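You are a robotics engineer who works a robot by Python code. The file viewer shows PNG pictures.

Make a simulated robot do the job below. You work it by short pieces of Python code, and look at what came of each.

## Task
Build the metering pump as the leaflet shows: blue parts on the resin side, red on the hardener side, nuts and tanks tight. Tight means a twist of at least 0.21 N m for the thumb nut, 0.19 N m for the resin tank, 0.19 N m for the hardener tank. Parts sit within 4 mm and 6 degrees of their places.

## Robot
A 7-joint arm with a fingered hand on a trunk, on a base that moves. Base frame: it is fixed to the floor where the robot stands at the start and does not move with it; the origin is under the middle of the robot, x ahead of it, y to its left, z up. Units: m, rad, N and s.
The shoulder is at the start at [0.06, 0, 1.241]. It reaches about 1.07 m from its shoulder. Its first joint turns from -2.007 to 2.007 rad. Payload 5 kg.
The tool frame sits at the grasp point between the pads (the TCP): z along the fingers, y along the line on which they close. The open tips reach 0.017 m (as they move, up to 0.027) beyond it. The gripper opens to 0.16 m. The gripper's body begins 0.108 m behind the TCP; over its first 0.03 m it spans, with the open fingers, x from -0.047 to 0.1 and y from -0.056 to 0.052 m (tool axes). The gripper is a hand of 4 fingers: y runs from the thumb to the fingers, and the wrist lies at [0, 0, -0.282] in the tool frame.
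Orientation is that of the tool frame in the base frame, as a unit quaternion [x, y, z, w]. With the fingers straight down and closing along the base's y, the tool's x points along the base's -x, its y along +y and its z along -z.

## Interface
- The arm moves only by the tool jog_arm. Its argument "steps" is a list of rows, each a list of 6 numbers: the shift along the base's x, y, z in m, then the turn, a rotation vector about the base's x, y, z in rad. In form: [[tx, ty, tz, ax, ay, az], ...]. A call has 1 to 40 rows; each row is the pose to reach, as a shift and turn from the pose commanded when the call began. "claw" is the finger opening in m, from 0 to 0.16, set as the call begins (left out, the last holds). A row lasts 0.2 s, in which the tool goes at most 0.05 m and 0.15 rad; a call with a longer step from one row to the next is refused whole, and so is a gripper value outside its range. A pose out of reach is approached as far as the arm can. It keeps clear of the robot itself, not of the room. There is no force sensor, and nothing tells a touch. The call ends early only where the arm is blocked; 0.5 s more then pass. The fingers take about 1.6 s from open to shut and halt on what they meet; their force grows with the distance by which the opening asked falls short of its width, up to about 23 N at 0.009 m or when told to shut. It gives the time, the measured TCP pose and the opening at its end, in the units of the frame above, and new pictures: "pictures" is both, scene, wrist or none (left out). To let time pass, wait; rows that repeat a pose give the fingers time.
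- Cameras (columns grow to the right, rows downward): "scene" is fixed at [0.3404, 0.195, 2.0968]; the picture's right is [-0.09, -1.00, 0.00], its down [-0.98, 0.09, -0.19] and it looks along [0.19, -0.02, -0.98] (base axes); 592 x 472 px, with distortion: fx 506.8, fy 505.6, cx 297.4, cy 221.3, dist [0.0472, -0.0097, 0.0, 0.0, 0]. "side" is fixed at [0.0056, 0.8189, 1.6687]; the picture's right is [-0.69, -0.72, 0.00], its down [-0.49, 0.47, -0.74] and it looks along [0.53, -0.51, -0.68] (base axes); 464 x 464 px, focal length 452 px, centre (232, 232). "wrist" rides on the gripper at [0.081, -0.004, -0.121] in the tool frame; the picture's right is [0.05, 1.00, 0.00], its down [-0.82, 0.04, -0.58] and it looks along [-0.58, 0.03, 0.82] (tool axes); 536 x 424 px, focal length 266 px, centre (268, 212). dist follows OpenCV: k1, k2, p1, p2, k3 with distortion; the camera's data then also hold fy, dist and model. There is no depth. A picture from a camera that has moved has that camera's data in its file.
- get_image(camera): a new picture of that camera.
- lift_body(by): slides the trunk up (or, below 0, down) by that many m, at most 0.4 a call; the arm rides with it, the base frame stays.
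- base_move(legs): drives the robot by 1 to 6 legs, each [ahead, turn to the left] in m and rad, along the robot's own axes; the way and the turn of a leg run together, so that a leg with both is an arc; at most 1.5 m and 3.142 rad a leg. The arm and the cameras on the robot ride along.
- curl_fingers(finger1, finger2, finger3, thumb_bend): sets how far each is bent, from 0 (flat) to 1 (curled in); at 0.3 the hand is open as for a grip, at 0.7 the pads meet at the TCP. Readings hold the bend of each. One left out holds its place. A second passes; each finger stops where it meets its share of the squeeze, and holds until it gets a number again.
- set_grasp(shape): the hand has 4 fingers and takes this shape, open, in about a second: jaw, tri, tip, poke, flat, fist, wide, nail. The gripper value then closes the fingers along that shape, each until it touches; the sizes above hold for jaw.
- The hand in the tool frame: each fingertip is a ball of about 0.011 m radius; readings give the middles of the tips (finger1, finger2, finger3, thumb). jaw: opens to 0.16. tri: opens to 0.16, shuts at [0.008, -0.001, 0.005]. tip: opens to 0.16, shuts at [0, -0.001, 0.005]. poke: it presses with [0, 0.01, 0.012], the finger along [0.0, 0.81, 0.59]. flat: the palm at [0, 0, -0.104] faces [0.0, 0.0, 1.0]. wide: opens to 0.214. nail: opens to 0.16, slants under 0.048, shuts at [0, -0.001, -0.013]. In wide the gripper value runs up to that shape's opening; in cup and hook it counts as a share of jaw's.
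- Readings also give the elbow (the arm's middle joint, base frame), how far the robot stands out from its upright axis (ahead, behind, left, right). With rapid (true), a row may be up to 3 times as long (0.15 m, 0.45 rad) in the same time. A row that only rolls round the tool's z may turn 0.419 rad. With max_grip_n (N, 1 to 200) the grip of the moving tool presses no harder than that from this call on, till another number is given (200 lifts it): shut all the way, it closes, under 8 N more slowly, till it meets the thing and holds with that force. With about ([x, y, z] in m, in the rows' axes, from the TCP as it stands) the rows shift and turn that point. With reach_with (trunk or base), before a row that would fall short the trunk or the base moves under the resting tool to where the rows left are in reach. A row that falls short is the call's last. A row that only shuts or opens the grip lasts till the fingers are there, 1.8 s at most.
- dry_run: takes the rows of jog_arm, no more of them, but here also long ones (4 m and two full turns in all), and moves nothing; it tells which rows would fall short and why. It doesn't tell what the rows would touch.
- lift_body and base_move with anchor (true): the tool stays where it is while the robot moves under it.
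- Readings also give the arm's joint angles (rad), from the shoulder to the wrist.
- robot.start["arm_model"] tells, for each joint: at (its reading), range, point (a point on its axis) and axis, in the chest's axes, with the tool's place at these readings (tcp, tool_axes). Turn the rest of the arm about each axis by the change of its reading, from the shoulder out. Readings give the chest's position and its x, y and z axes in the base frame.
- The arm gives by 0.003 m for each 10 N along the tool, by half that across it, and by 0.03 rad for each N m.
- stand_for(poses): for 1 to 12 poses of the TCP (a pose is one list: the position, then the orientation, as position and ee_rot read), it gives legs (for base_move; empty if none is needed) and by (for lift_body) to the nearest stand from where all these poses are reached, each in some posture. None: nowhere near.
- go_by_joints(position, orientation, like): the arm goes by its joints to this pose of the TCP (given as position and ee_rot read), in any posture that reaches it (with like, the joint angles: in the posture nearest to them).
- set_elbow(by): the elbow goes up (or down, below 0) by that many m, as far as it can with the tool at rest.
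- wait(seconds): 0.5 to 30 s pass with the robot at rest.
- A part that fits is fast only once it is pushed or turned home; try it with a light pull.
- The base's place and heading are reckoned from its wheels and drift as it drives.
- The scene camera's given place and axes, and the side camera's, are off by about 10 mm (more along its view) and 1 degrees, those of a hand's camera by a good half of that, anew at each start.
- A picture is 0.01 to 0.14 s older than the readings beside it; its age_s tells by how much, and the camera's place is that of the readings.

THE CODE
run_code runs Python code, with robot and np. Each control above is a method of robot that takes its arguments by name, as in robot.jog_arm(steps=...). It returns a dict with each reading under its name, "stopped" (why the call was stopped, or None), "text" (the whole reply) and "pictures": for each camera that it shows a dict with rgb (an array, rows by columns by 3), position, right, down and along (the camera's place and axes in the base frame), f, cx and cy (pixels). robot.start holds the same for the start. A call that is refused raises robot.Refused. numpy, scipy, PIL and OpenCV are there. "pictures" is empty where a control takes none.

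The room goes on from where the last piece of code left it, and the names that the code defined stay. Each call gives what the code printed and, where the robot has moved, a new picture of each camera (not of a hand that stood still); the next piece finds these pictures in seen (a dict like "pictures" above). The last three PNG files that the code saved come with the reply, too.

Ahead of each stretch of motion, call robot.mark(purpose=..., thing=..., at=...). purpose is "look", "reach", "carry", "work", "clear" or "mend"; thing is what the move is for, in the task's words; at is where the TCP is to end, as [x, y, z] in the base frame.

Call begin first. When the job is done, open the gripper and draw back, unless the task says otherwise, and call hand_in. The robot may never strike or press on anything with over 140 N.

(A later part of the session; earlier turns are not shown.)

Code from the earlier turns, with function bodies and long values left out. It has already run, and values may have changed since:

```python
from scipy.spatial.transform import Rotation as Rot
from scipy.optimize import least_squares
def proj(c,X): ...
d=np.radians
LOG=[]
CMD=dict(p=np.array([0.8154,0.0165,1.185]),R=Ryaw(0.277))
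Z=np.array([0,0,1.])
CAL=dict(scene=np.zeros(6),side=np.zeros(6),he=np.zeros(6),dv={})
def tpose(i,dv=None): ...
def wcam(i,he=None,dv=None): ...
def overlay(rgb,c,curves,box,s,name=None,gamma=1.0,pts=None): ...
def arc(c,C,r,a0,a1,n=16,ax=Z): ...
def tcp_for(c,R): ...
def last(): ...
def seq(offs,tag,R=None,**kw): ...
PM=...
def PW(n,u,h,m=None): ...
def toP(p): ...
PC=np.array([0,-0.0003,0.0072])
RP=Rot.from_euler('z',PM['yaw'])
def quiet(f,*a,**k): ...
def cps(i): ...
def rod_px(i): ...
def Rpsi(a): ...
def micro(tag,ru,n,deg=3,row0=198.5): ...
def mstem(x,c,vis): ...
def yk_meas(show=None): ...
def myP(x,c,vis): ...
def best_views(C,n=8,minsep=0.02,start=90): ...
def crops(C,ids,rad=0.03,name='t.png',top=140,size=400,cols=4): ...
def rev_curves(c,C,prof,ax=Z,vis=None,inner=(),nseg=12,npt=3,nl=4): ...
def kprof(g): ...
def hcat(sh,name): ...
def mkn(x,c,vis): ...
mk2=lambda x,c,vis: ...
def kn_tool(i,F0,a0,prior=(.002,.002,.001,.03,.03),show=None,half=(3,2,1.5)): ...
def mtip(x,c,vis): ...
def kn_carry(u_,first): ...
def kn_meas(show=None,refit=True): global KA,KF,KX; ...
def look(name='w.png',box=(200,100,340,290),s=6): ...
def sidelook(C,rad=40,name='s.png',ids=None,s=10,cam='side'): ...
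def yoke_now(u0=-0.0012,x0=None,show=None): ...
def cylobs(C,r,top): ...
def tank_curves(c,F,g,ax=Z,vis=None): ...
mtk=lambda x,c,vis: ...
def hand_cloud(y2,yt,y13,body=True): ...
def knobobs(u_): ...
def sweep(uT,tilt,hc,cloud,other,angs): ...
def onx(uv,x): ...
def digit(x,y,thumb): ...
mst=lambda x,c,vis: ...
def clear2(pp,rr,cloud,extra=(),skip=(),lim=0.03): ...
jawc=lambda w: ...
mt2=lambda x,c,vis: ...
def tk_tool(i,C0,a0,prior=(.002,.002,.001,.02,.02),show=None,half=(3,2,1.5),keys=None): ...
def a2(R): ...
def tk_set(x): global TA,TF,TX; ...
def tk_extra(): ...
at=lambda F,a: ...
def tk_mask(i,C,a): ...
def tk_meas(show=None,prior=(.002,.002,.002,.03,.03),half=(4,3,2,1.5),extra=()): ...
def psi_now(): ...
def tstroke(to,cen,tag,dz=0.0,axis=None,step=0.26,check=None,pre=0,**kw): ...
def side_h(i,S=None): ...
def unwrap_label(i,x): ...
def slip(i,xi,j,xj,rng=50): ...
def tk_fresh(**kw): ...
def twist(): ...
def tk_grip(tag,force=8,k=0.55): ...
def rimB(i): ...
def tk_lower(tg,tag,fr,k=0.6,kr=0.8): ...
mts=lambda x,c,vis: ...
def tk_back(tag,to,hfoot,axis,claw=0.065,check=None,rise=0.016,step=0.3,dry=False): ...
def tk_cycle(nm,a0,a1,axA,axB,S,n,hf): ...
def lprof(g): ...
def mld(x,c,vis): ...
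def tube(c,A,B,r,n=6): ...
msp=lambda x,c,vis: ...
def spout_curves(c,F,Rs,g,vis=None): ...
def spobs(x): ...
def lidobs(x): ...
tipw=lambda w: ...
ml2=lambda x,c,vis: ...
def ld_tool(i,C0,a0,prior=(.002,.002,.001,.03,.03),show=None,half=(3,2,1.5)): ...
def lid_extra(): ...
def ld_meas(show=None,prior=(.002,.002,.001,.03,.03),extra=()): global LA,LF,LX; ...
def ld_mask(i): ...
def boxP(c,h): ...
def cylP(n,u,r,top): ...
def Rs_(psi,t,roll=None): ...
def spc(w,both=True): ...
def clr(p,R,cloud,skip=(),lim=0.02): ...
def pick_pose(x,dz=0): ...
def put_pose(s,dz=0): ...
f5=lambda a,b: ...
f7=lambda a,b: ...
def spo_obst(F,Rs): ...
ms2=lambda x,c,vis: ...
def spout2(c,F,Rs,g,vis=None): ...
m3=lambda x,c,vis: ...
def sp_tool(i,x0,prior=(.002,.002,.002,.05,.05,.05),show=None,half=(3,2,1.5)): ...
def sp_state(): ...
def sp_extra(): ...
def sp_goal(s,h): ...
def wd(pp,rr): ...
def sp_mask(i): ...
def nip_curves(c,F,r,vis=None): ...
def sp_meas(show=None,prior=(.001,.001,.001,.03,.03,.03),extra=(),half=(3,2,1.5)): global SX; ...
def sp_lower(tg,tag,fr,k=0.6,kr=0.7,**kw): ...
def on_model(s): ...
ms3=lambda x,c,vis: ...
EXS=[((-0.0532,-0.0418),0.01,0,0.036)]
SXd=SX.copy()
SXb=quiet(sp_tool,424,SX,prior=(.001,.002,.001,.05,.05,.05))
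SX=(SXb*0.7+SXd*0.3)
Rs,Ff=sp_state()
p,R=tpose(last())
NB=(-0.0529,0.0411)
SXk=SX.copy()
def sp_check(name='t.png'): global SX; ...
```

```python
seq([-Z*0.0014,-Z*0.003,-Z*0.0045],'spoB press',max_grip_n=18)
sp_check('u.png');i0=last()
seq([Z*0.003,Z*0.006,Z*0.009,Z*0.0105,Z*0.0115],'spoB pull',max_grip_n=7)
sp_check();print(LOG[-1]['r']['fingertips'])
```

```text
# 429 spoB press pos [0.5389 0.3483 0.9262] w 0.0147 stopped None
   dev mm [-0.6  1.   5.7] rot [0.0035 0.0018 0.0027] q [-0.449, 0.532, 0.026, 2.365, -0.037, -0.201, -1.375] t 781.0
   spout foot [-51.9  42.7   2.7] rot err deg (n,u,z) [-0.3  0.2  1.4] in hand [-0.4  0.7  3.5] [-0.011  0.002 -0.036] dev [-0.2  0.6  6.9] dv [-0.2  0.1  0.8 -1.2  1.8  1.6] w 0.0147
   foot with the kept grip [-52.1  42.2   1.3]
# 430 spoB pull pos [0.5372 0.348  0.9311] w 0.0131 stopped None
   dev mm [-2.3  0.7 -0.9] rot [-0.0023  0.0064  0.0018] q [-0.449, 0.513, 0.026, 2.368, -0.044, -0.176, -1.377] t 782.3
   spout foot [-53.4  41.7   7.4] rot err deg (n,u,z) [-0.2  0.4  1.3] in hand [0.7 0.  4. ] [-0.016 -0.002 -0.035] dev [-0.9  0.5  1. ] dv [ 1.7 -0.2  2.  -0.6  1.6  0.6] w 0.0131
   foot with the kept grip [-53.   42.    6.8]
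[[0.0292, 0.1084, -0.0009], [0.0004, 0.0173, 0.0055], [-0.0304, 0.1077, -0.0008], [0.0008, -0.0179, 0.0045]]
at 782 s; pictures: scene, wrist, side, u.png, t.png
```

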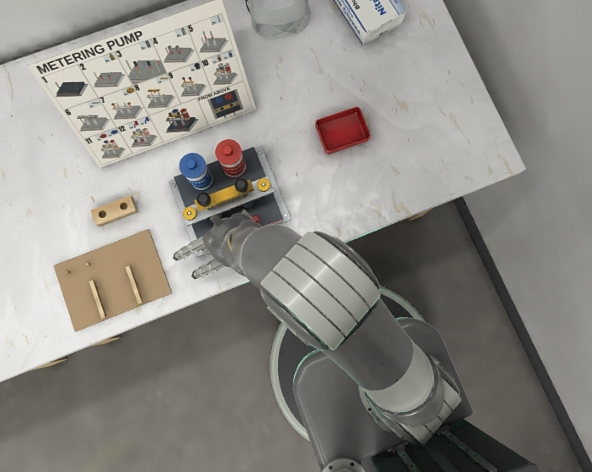

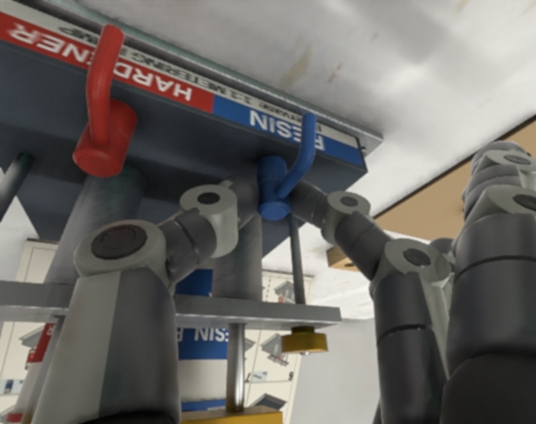

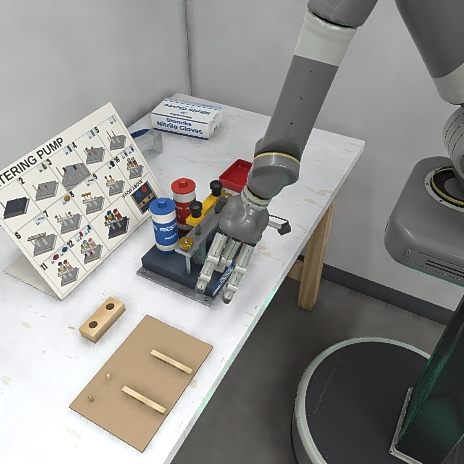

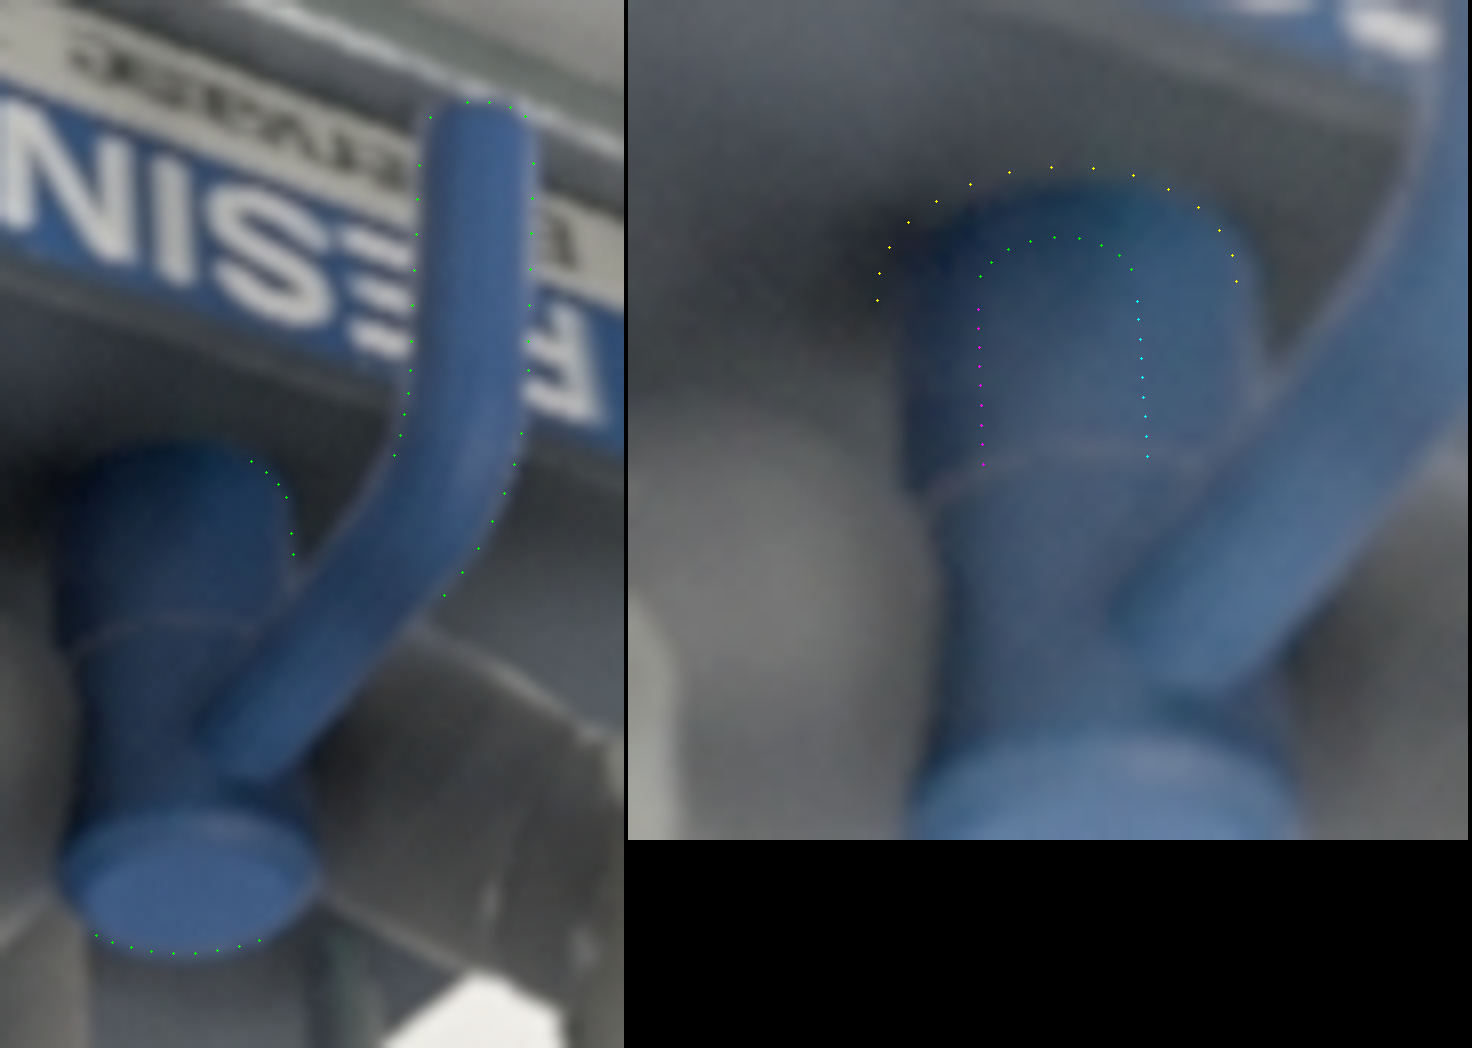

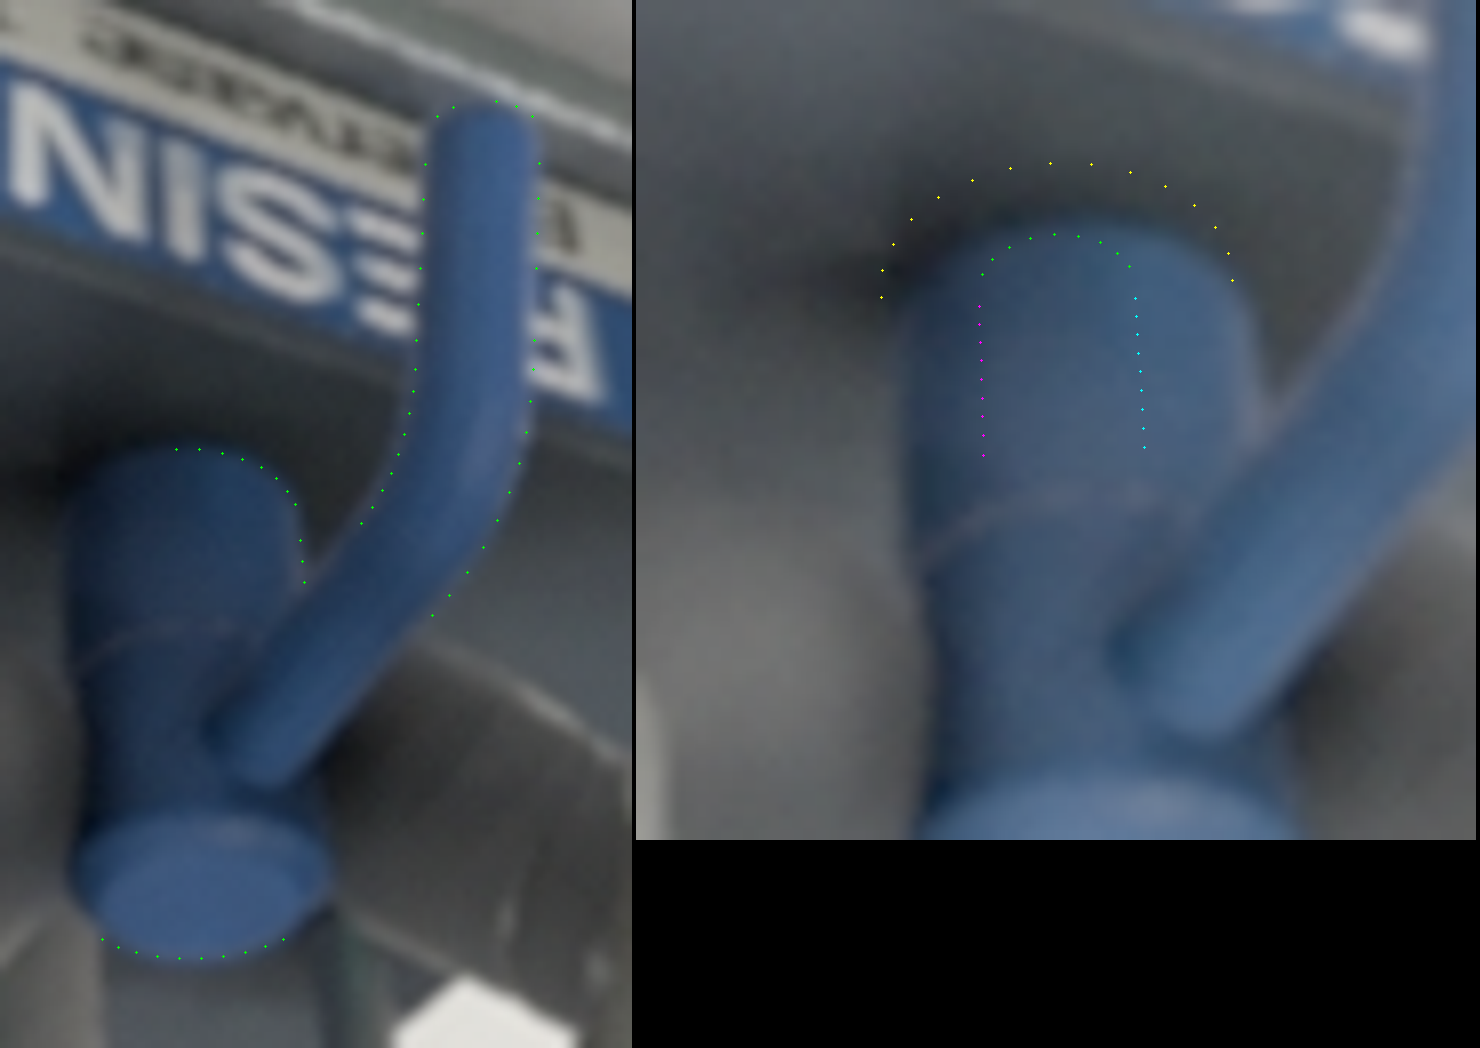

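```python
robot.mark(purpose='mend',thing='blue spout',at=[float(v) for v in CMD['p']-Z*0.005])
Rn=Rot.from_euler('z',d(-1.0))*CMD['R']
o=tcp_for(CMD['p']+CMD['R'].apply(PC),Rn)-CMD['p']-RP.apply([0.0,0.0005,0])
seq([o-Z*0.002,o-Z*0.005,o-Z*0.008,o-Z*0.011,o-Z*0.0135,o-Z*0.0135],'spoB press2',R=Rn,max_grip_n=20)
sp_check();print(LOG[-1]['r']['fingertips'])
sidelook(PW(-0.04,0.02,0.05),rad=45,name='s.png',s=10)
```

```text
# 431 spoB press2 pos [0.5389 0.3482 0.926 ] w 0.0137 stopped None
   dev mm [-0.7  1.4  7.5] rot [ 0.0054 -0.      0.0027] q [-0.469, 0.534, 0.009, 2.365, -0.019, -0.206, -1.363] t 783.9
   spout foot [-51.3  43.    2.8] rot err deg (n,u,z) [ 2.7 -0.9  0.5] in hand [-0.1  0.4  3. ] [-0.051 -0.032 -0.024] dev [0.3 0.6 8.7] dv [ 0.4 -0.3  1.1 -0.8  1.8  0.6] w 0.0137
   foot with the kept grip [-51.5  41.7   1. ]
[[0.0298, 0.1057, 0.0016], [0.0004, 0.0173, 0.0055], [-0.0293, 0.0982, 0.0038], [0.0001, -0.018, 0.0033]]
at 784 s; pictures: scene, wrist, side, t.png, s.png
```

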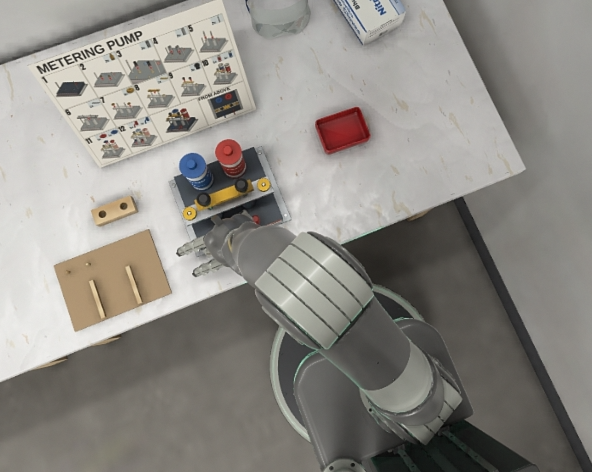

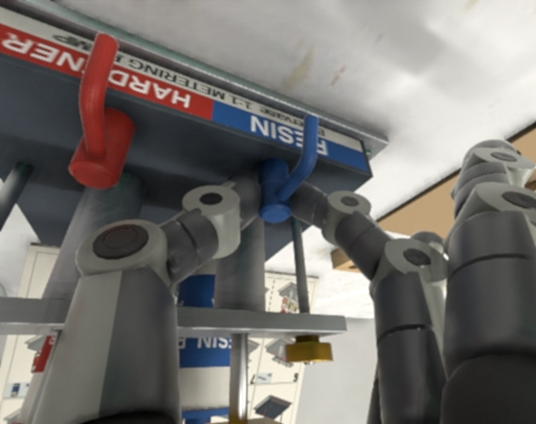

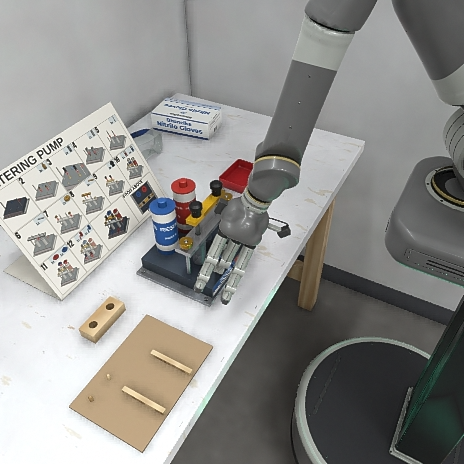

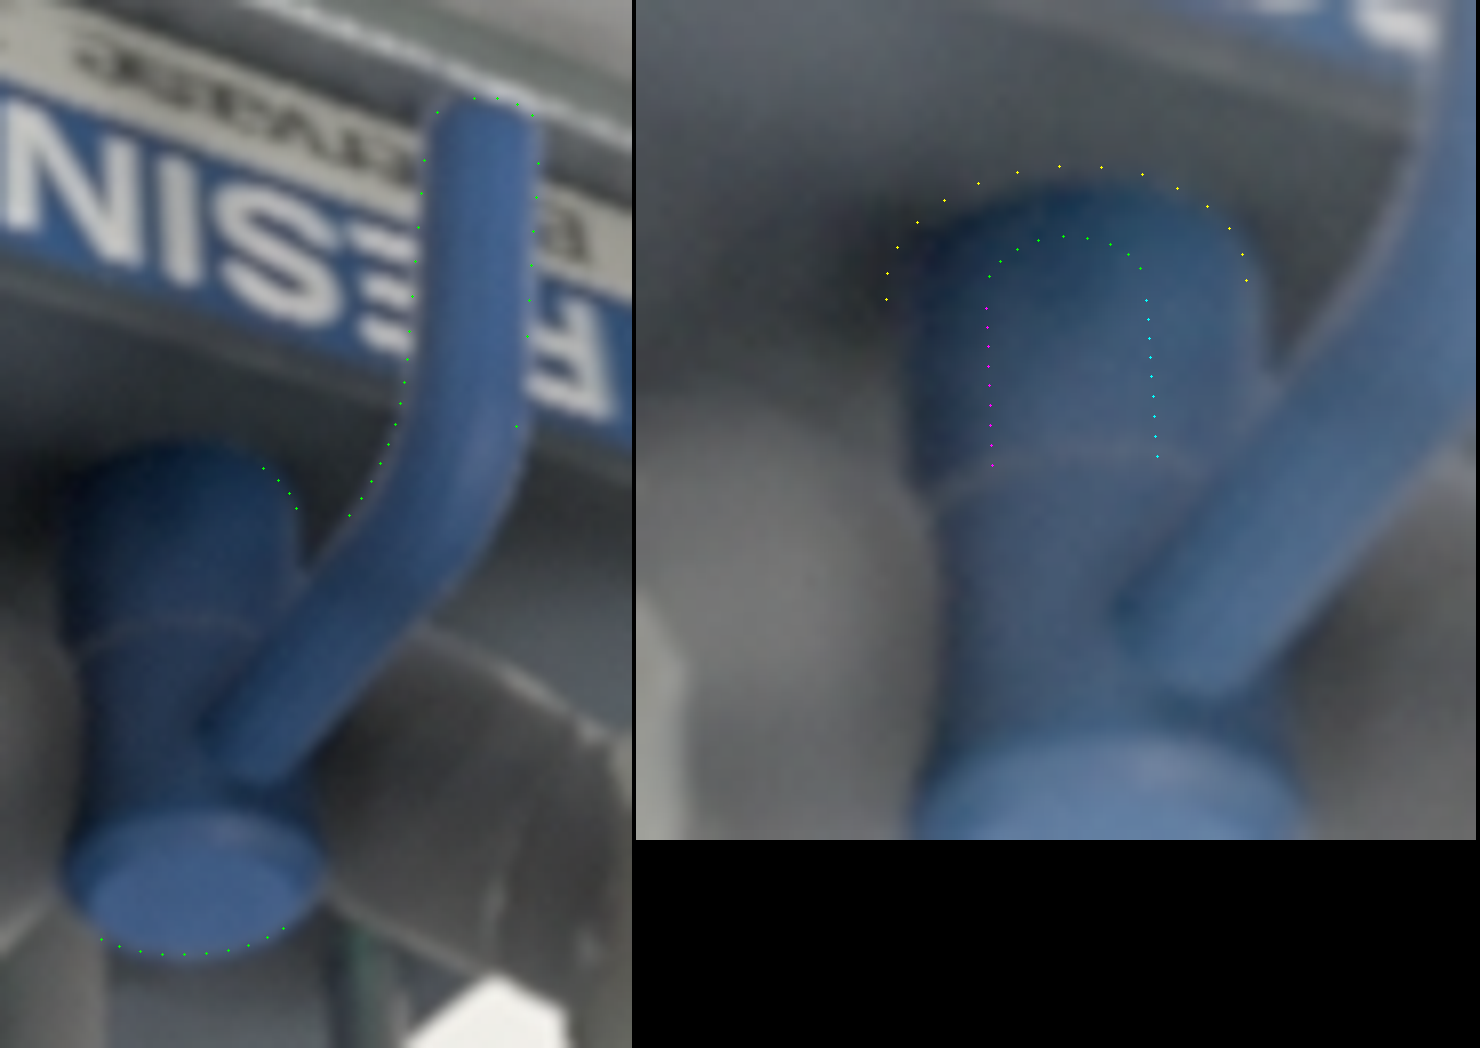

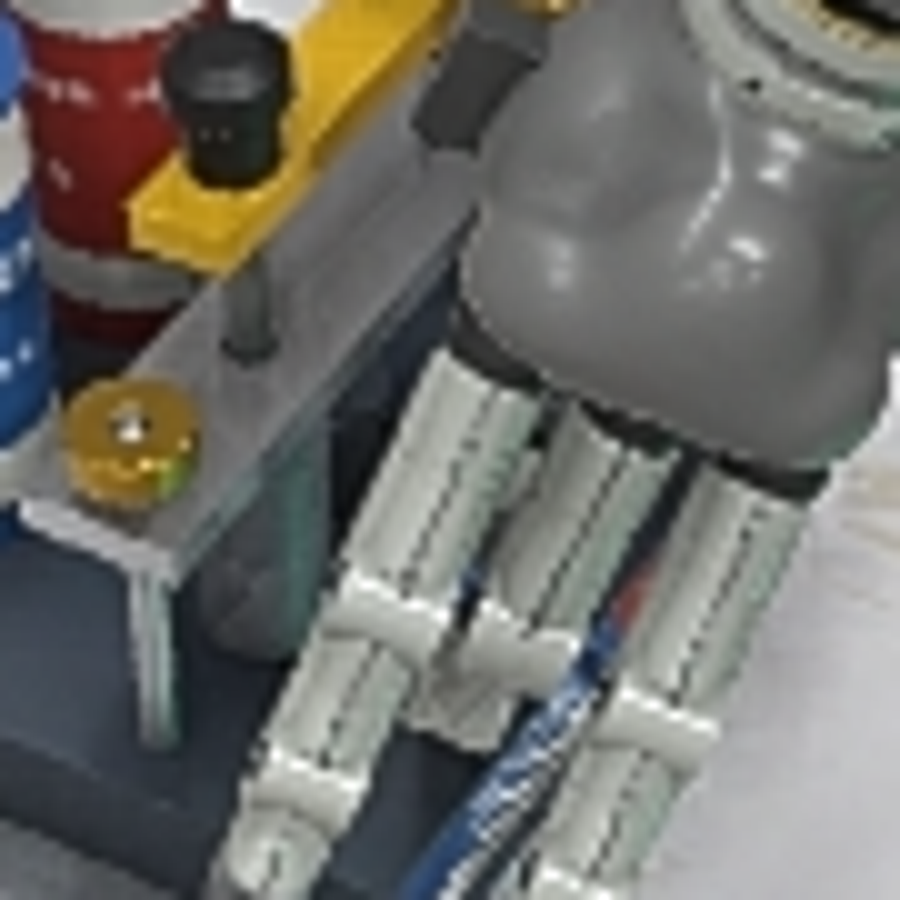

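```python
robot.mark(purpose='work',thing='blue spout',at=[float(v) for v in CMD['p']+Z*0.009])
seq([Z*0.003,Z*0.006,Z*0.0085,Z*0.0095],'spoB ease',max_grip_n=7)
sp_check();print(LOG[-1]['r']['fingertips'])
```

```text
# 432 spoB ease pos [0.5389 0.3481 0.9271] w 0.0125 stopped None
   dev mm [-0.7  1.3 -0.9] rot [-0.0012  0.0059  0.0045] q [-0.469, 0.525, 0.009, 2.365, -0.026, -0.187, -1.365] t 785.2
   spout foot [-52.9  42.1   3.3] rot err deg (n,u,z) [0.4 1.  0.9] in hand [0.5 0.1 4.1] [-0.032  0.004 -0.039] dev [-0.4  0.9  1. ] dv [ 0.6 -0.4  1.5 -1.4  2.4  0.2] w 0.0125
   foot with the kept grip [-52.5  41.9   2.8]
[[0.0298, 0.1057, 0.0016], [0.0004, 0.0173, 0.0055], [-0.03, 0.1013, 0.0031], [0.0001, -0.0194, 0.0046]]
at 785 s; pictures: scene, wrist, side, t.png
```

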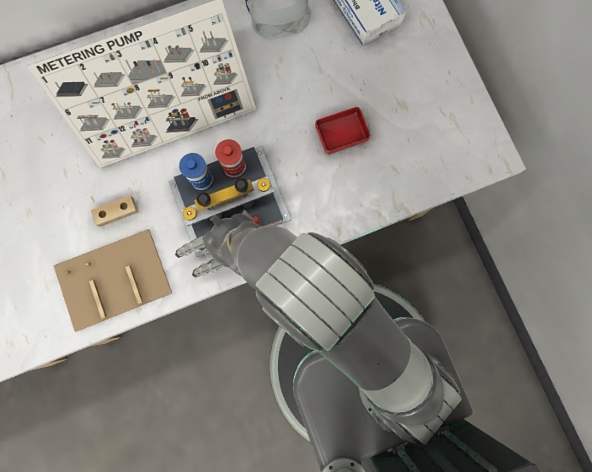

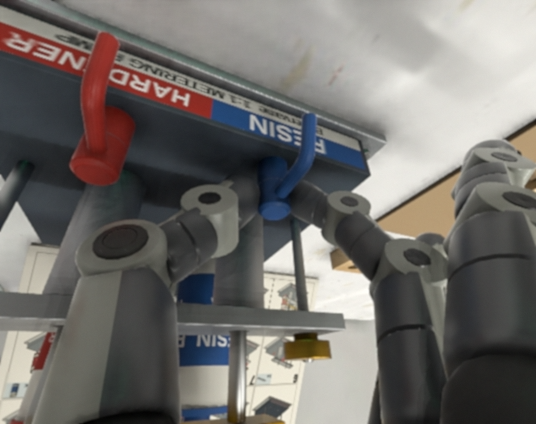

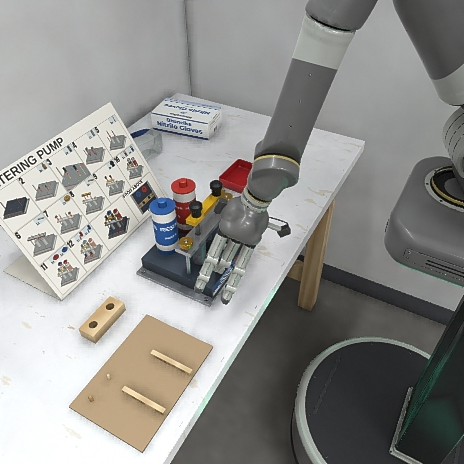

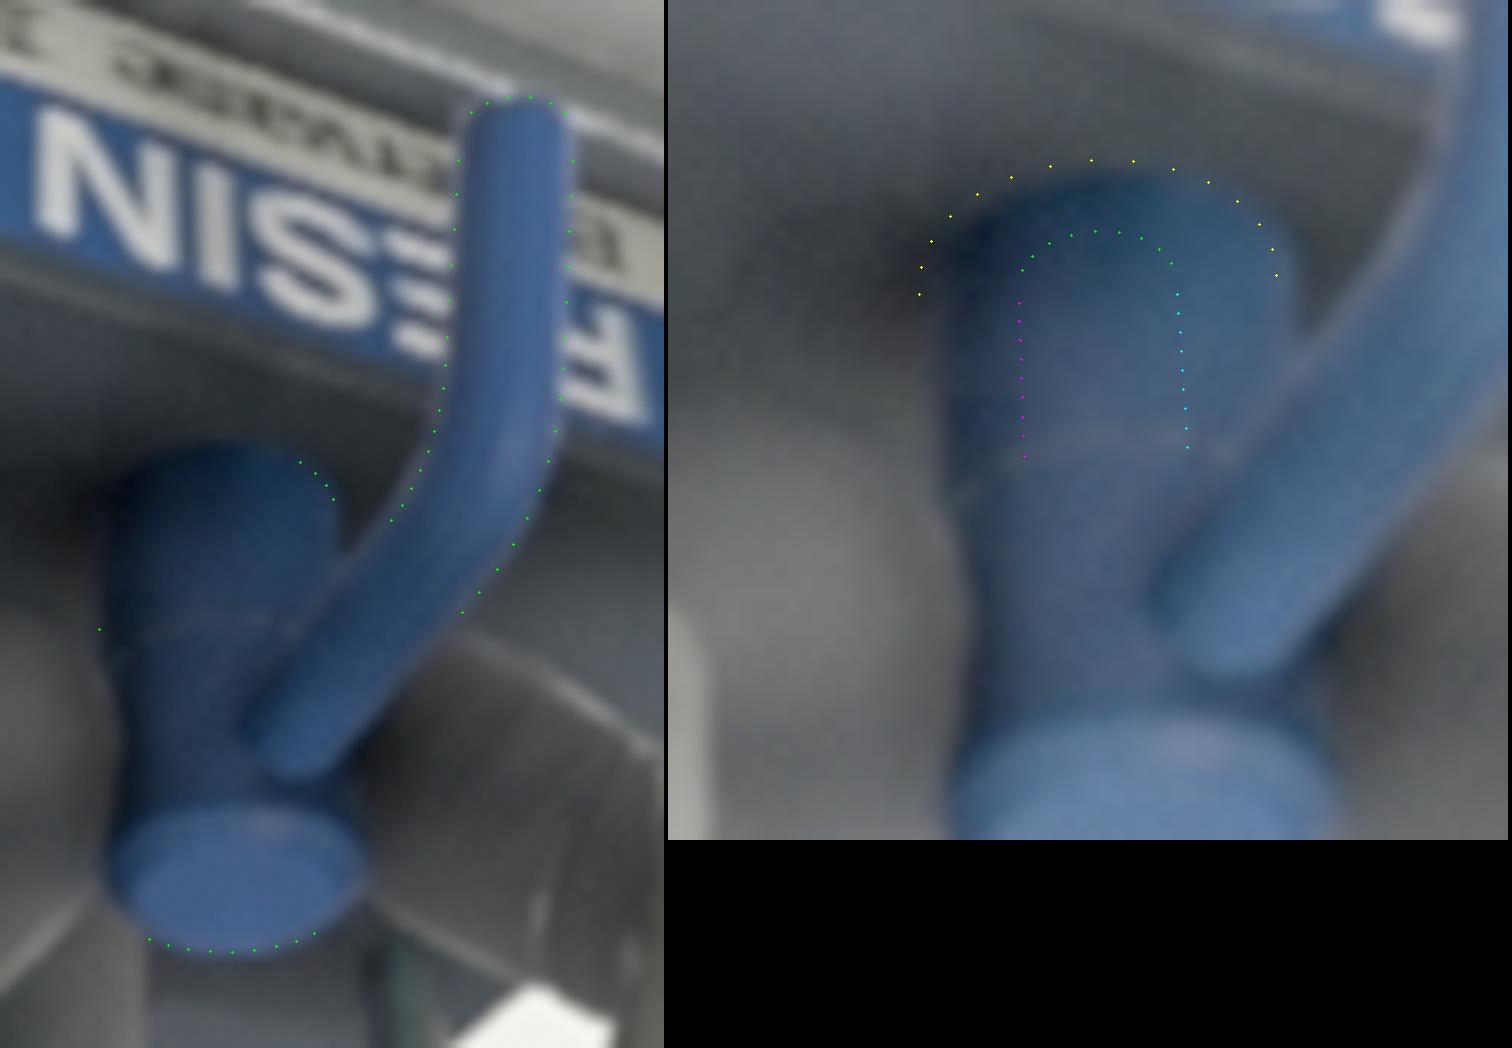

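```python
seq([Z*0.0011,Z*0.0022],'spoB pull2')
sp_check();print(LOG[-1]['r']['fingertips'])
# blue-channel profile along the spout's axis, relative to the label edge
def foot_gap(j,s=1):
    c=wcam(j);rgb=LOG[j]['pics']['wrist']['rgb'].astype(float);ch=rgb[...,2]-rgb[...,0] if s>0 else rgb[...,0]-rgb[...,1]
    from scipy.ndimage import map_coordinates
    out=[]
    hs=np.linspace(-0.004,0.012,81);P_=np.array([arc(c,PW(-0.0529,s*0.042,h),0.0088,-25,25,7) for h in hs]);uv=proj(c,P_.reshape(-1,3));v=map_coordinates(ch,[uv[:,1],uv[:,0]],order=1).reshape(81,7).mean(1)
    lo,hi=v[:12].mean(),v[-12:].mean();return round(1000*hs[np.argmax(v>lo+0.35*(hi-lo))],1)
for j in range(428,last()+1): print(j,LOG[j]['tag'],'blue',foot_gap(j),'red',foot_gap(j,-1))
```

```text
# 433 spoB pull2 pos [0.5387 0.3474 0.9302] w 0.0122 stopped None
   dev mm [-0.9  0.6  0. ] rot [-0.0012  0.0059  0.0045] q [-0.468, 0.518, 0.01, 2.368, -0.03, -0.182, -1.367] t 786.0
   spout foot [-52.8  41.6   5. ] rot err deg (n,u,z) [0.2 0.4 0.6] in hand [0.5 0.2 4.5] [-0.022 -0.003 -0.038] dev [-0.7  0.4  0.8] dv [ 0.  -0.7  0.9 -0.9  1.6  0.4] w 0.0122
   foot with the kept grip [-52.8  41.4   4.9]
[[0.0298, 0.1057, 0.0016], [0.0004, 0.0173, 0.0055], [-0.03, 0.1013, 0.0031], [0.0001, -0.0194, 0.0046]]
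428 spoB down blue 3.6 red 2.8
429 spoB press blue 3.6 red 2.8
430 spoB pull blue 6.4 red 2.8
431 spoB press2 blue 3.8 red 2.8
432 spoB ease blue 3.6 red 2.8
433 spoB pull2 blue 4.8 red 2.8
at 786 s; pictures: scene, wrist, side, t.png
```

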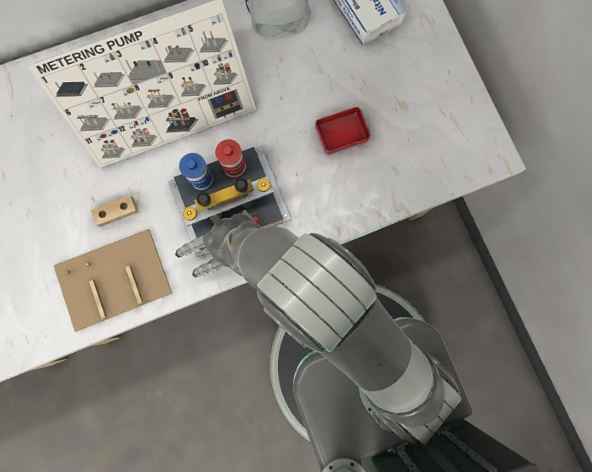

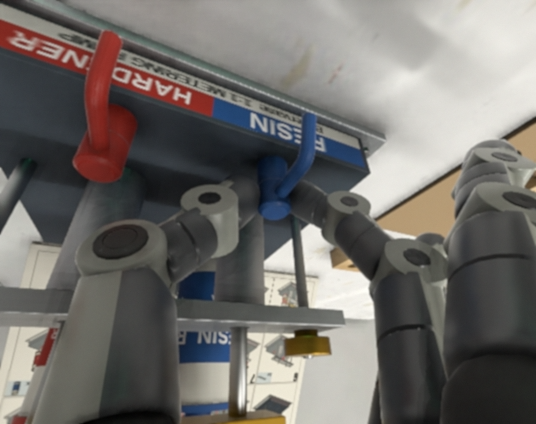

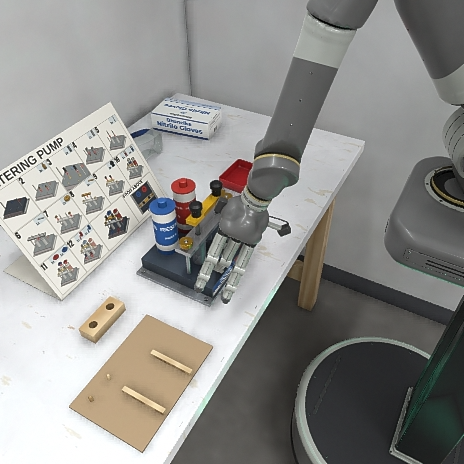

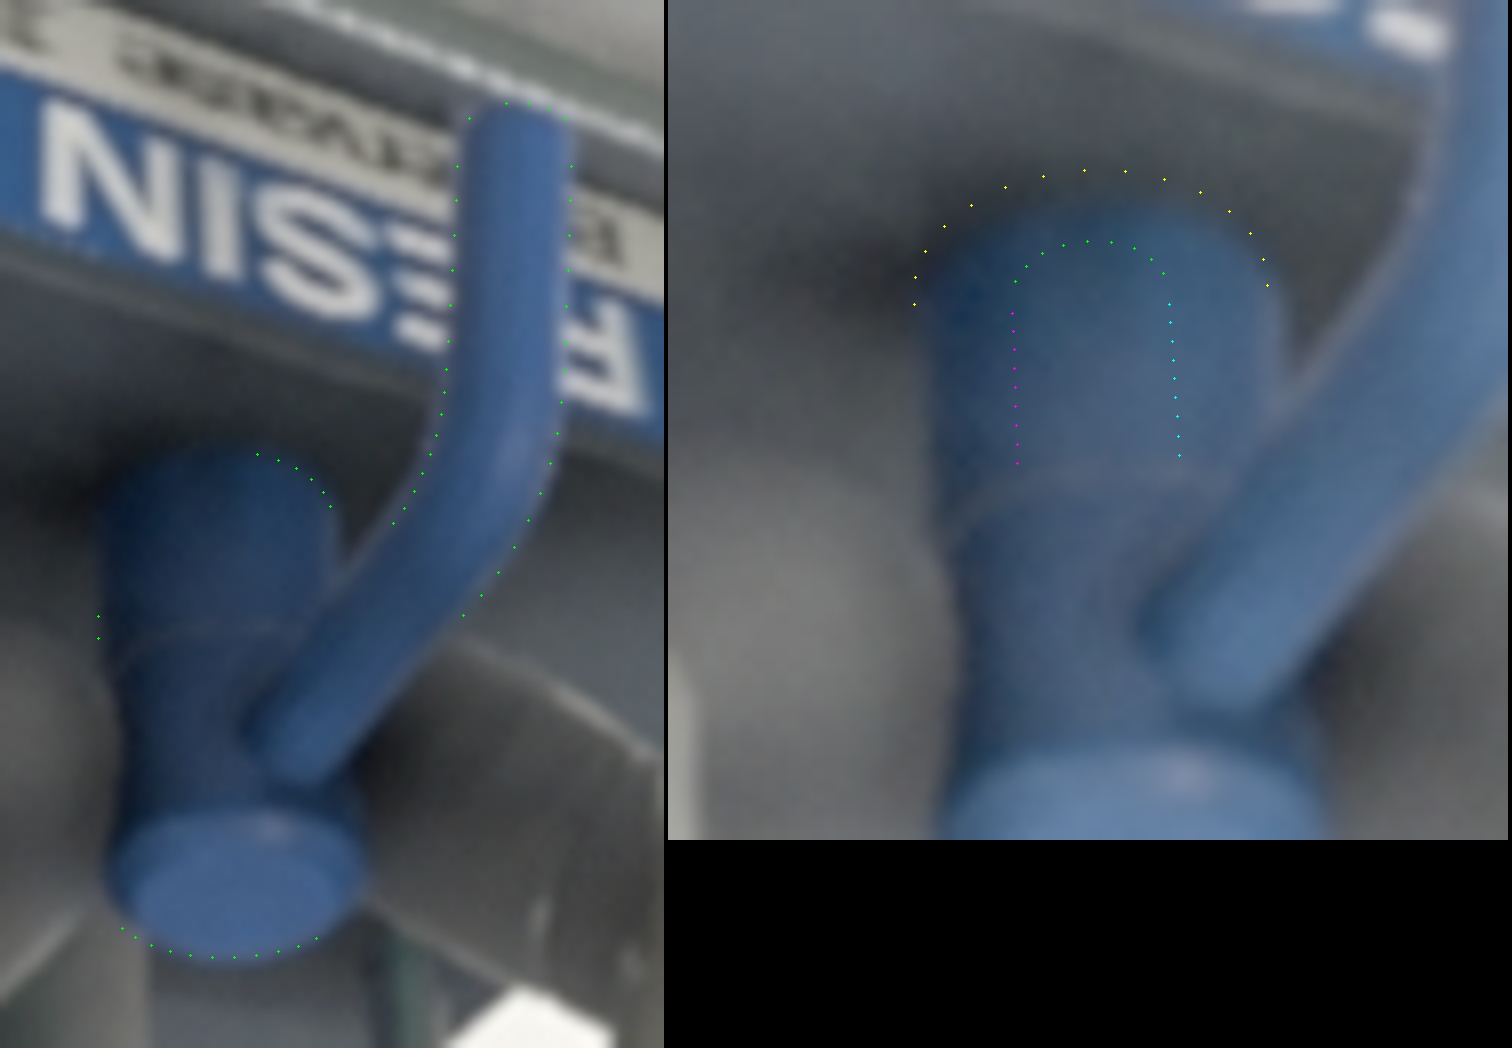

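```python
robot.mark(purpose='mend',thing='blue spout',at=[float(v) for v in CMD['p']-Z*0.002])
o=RP.apply([-0.0003,-0.0015,0])
seq([o,o-Z*0.001,o-Z*0.0022],'spoB centre')
sp_check();print('blue',foot_gap(last()))
```

```text
# 434 spoB centre pos [0.5375 0.3466 0.9275] w 0.0123 stopped None
   dev mm [-2.3  1.3 -0.5] rot [0.0013 0.0047 0.0047] q [-0.463, 0.522, 0.012, 2.372, -0.03, -0.192, -1.363] t 787.1
   spout foot [-52.8  42.1   3.7] rot err deg (n,u,z) [ 1.8 -1.8  1.1] in hand [0.6 0.4 4.4] [-0.036 -0.047 -0.042] dev [-1.2  1.5  1.6] dv [ 1.  -0.3  1.5 -1.1  1.2  0.3] w 0.0123
   foot with the kept grip [-53.5  41.1   3.4]
blue 4.0
at 787 s; pictures: scene, wrist, side, t.png
```

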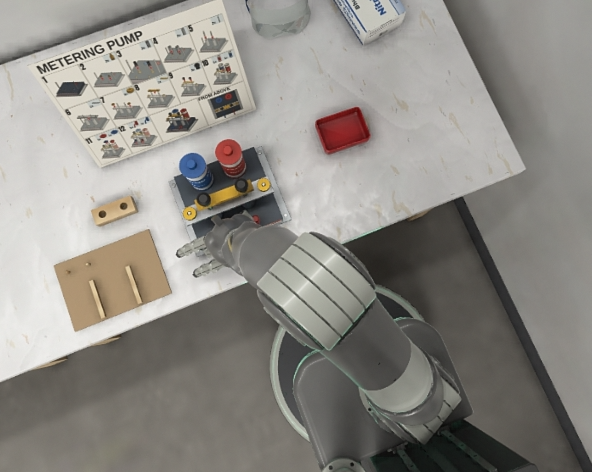

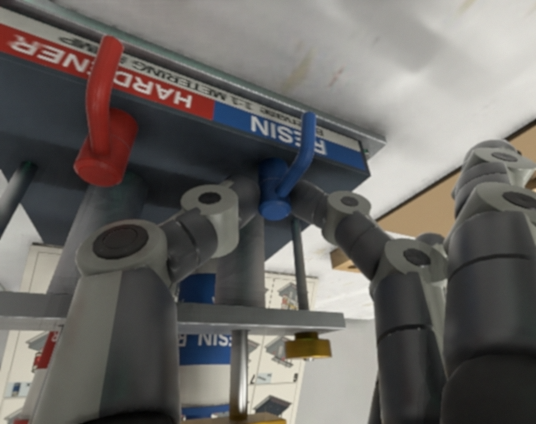

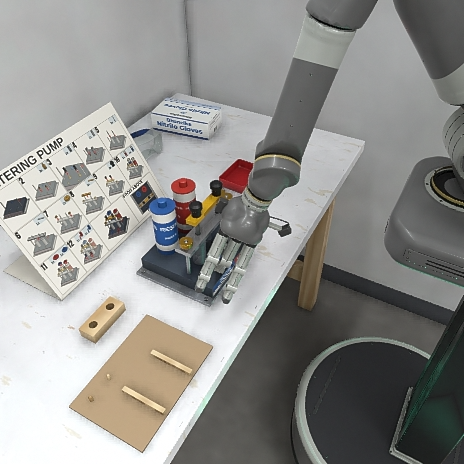

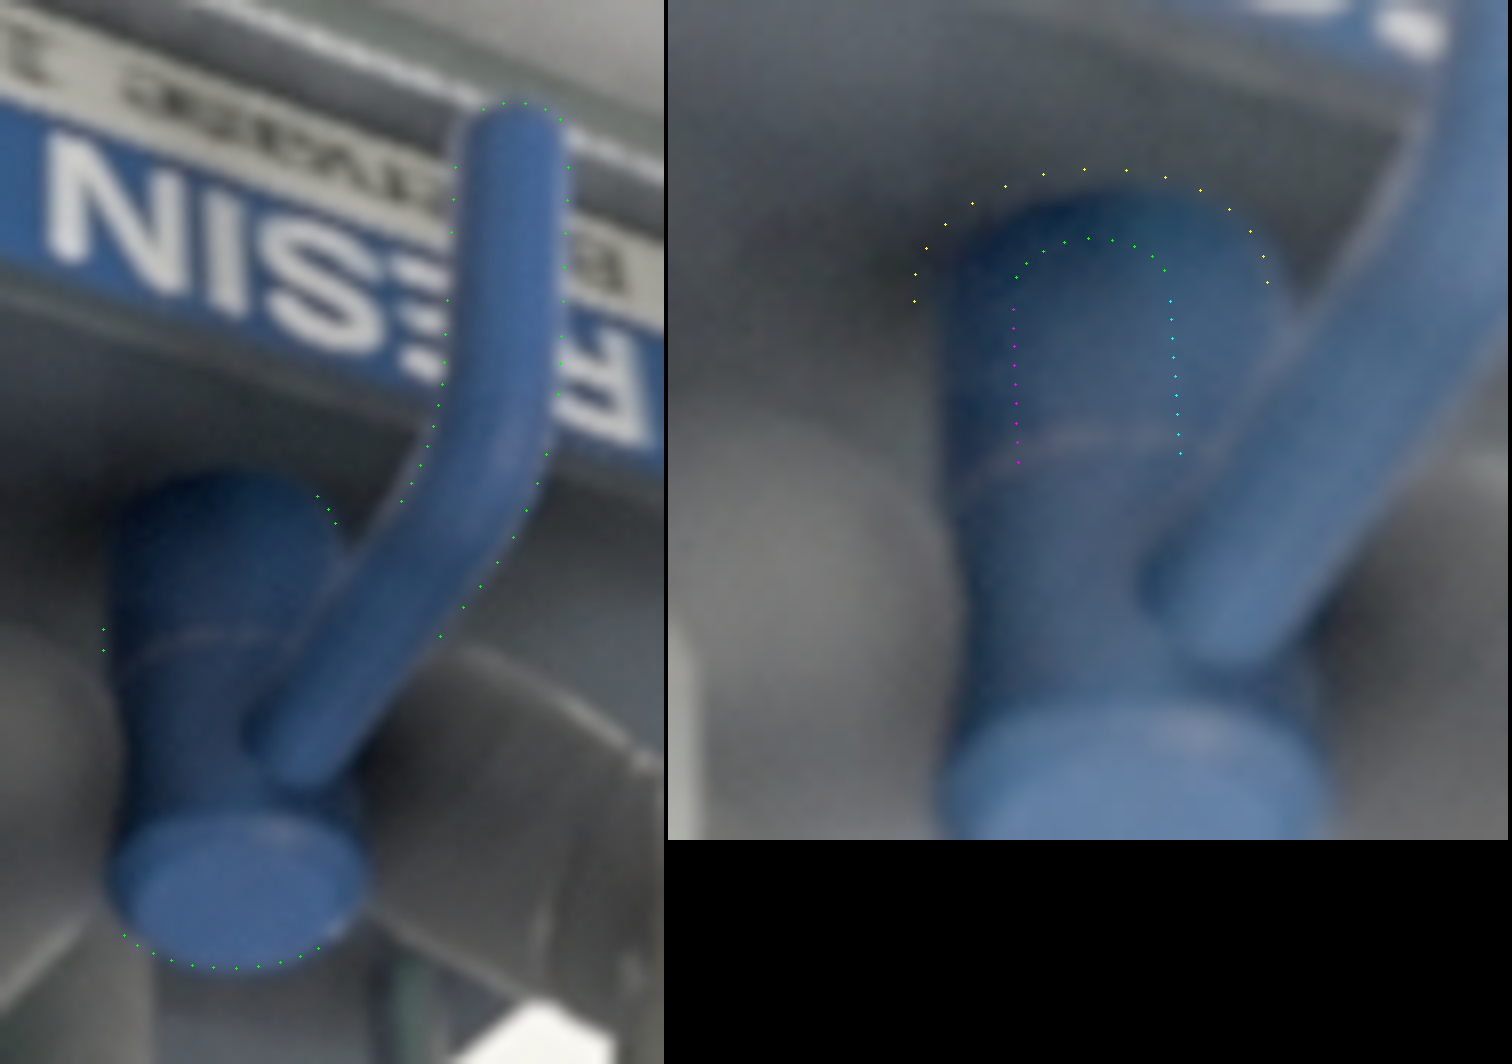

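```python
from scipy.ndimage import map_coordinates,gaussian_filter
def samp(img,uv): return map_coordinates(img,[uv[:,1],uv[:,0]],order=3,mode='nearest')
def align_label(j,ref,us,skipu):
    uu,hh=np.meshgrid(np.arange(*us,0.0006),np.arange(-0.021,0.0015,0.0006));X=np.array([PW(PM['nf'],a,b) for a,b in zip(uu.ravel(),hh.ravel())])
    g=lambda k:gaussian_filter(LOG[k]['pics']['wrist']['rgb'].astype(float).mean(2),0.7)
    g0,g1=g(ref),g(j);u0=proj(wcam(ref),X);u1=proj(wcam(j),X)
    ok=np.ones(len(X),bool)
    for u_ in (u0,u1):
        for a,b in skipu: ok&=~((u_[:,0]>a)&(u_[:,0]<b))
        ok&=(u_[:,0]>5)&(u_[:,1]>5)
    X=X[ok];t0=samp(g0,u0[ok]);dv0=CAL['dv'][j].copy()
    def f(x):
        r=(samp(g1,proj(wcam(j,None,dv0+x[:6]),X))*(1+x[6])+x[7]*100-t0)/25
        return np.r_[np.sign(r)*np.sqrt(np.log1p(r*r*4))/2,x[:3]/0.0005,x[3:6]/0.001]
    so=least_squares(f,np.zeros(8),x_scale=[.001]*6+[.1,.1],diff_step=None,max_nfev=30)
    return dv0+so.x[:6],np.sqrt(np.mean(so.fun[:-6]**2))*25
DV2={}
for j in range(425,435):
    DV2[j],rms=align_label(j,426,(-0.03,0.09),[(296,322),(75,140)])
    print(j,(1000*(DV2[j]-CAL['dv'][j])).round(2),round(rms,1),'nipple px shift',(proj(wcam(j,None,DV2[j]),PW(*NB,0.003))-proj(wcam(j),PW(*NB,0.003))).round(2))
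ims=[]
for j in (425,426,428,431,432,433,434):
    c=wcam(j,None,DV2[j]);rgb=LOG[j]['pics']['wrist']['rgb'].astype(float)
    # rectified view on the plane through the nipple's axis facing the camera
    v=c['position']-PW(*NB,0.003);v[2]=0;v/=np.linalg.norm(v);b=np.cross(Z,v)
    aa,hh=np.meshgrid(np.arange(-0.014,0.014,0.0001),np.arange(0.042,-0.008,-0.0001));X=PW(*NB,0)+aa.reshape(-1,1)*b+hh.reshape(-1,1)*Z;uv=proj(c,X)
    im=np.stack([samp(rgb[...,k],uv).reshape(aa.shape) for k in range(3)],2);im=255*np.clip(im/150,0,1)**0.7
    im[::6,[52,140,228]]=[255,255,0];im[390,::6]=[255,255,0];ims.append(im.astype(np.uint8))
hcat(ims,'t.png')
```

```text
425 [-0.21 -0.24  0.26 -0.47 -0.02  0.58] 2.5 nipple px shift [0.06 0.09]
426 [0. 0. 0. 0. 0. 0.] 0.0 nipple px shift [0. 0.]
427 [ 0.14 -0.02 -0.13  0.52  0.11 -0.55] 4.5 nipple px shift [0.16 0.05]
428 [ 0.55 -0.88 -0.29  0.72  0.34 -0.73] 6.0 nipple px shift [1.7  0.55]
429 [ 0.49 -0.69 -0.26  0.73  0.3  -0.76] 6.1 nipple px shift [1.41 0.42]
430 [ 0.53 -0.75 -0.39  0.28  0.12 -0.23] 4.9 nipple px shift [1.51 0.59]
431 [ 0.57 -0.82 -0.35  0.66  0.29 -0.66] 6.2 nipple px shift [1.67 0.55]
432 [ 0.47 -0.68 -0.29  0.63  0.26 -0.57] 6.0 nipple px shift [1.37 0.45]
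433 [ 0.49 -0.69 -0.34  0.43  0.2  -0.47] 5.4 nipple px shift [1.4  0.51]
434 [ 0.6  -1.03 -0.34  0.55  0.37 -0.64] 6.1 nipple px shift [1.94 0.65]
at 787 s; pictures: t.png
```

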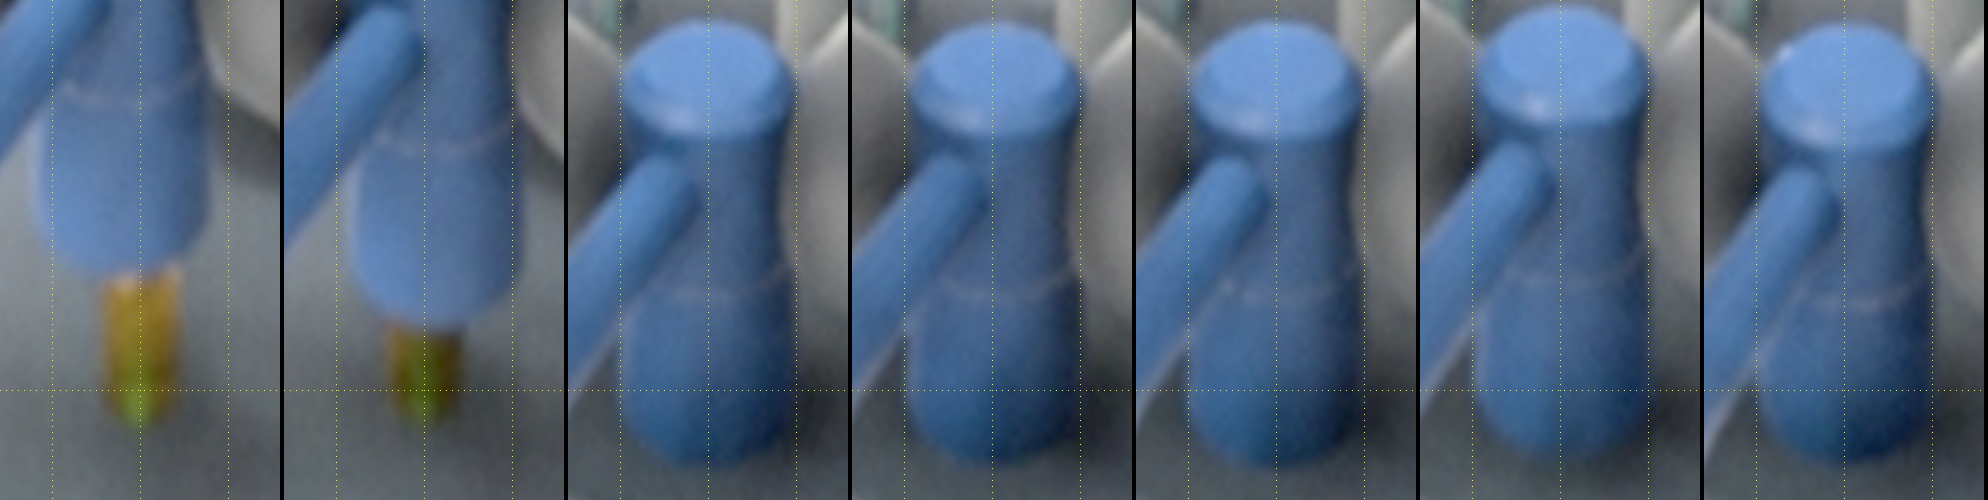

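```python
def rect(j,C,dv):
    c=wcam(j,None,dv);rgb=LOG[j]['pics']['wrist']['rgb'].astype(float)
    v=c['position']-C;v[2]=0;v/=np.linalg.norm(v);b=np.cross(Z,v)
    aa,hh=np.meshgrid(np.arange(-0.014,0.014,0.0001),np.arange(0.046,-0.008,-0.0001));uv=proj(c,C+aa.reshape(-1,1)*b+hh.reshape(-1,1)*Z)
    return np.stack([samp(rgb[...,k],uv).reshape(aa.shape) for k in range(3)],2)
def show_rect(im):
    im=255*np.clip(im/170,0,1)**0.7;im[::6,[52,140,228]]=[255,255,0];im[430,::6]=[255,255,0];return im.astype(np.uint8)
def cross(v,i0,i1,fr=0.5):
    a,b=v[i0-8:i0].mean(),v[i1:i1+8].mean();t=a+fr*(b-a);k=i0+np.argmax((v[i0:i1]-t)*np.sign(b-a)>0);return round(46-k*0.1,1)
ims=[]
for j in range(413,421): DV2[j],rms=align_label(j,414,(-0.09,0.04),[(274,308)])
for j in (413,414,416,417,418,419,420):
    im=rect(j,PW(-0.053,-0.0422,0),DV2[j]);ims.append(show_rect(im));col=im[:,130:165].mean(1)
    if j<415: print(j,'nipple base',cross((col[:,1]-col[:,2]),430,490))
    else: print(j,'red foot',cross(col[:,0]-col[:,1],470,528),'top',cross(col[:,0]-col[:,1],25,90))
hcat(ims,'t.png');ims=[]
for j in (425,426,428,429,431,432,433):
    im=rect(j,PW(*NB,0),DV2[j]);ims.append(show_rect(im));col=im[:,130:165].mean(1)
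    if j<427: print(j,'nipple base',cross((col[:,1]-col[:,2]),430,490))
    else: print(j,'blue foot',cross(col[:,2]-col[:,0],470,528),'top',cross(col[:,2]-col[:,0],25,90))
hcat(ims,'u.png')
```

```text
413 nipple base -0.3
414 nipple base 0.1
416 red foot -5.0 top 40.0
417 red foot -4.9 top 39.8
418 red foot -5.3 top 40.1
419 red foot -5.4 top 40.1
420 red foot -6.4 top 42.2
425 nipple base -0.2
426 nipple base -0.2
428 blue foot -4.3 top 39.6
429 blue foot -4.2 top 39.5
431 blue foot -4.1 top 39.4
432 blue foot -4.3 top 39.6
433 blue foot -3.3 top 41.3
at 787 s; pictures: t.png, u.png
```

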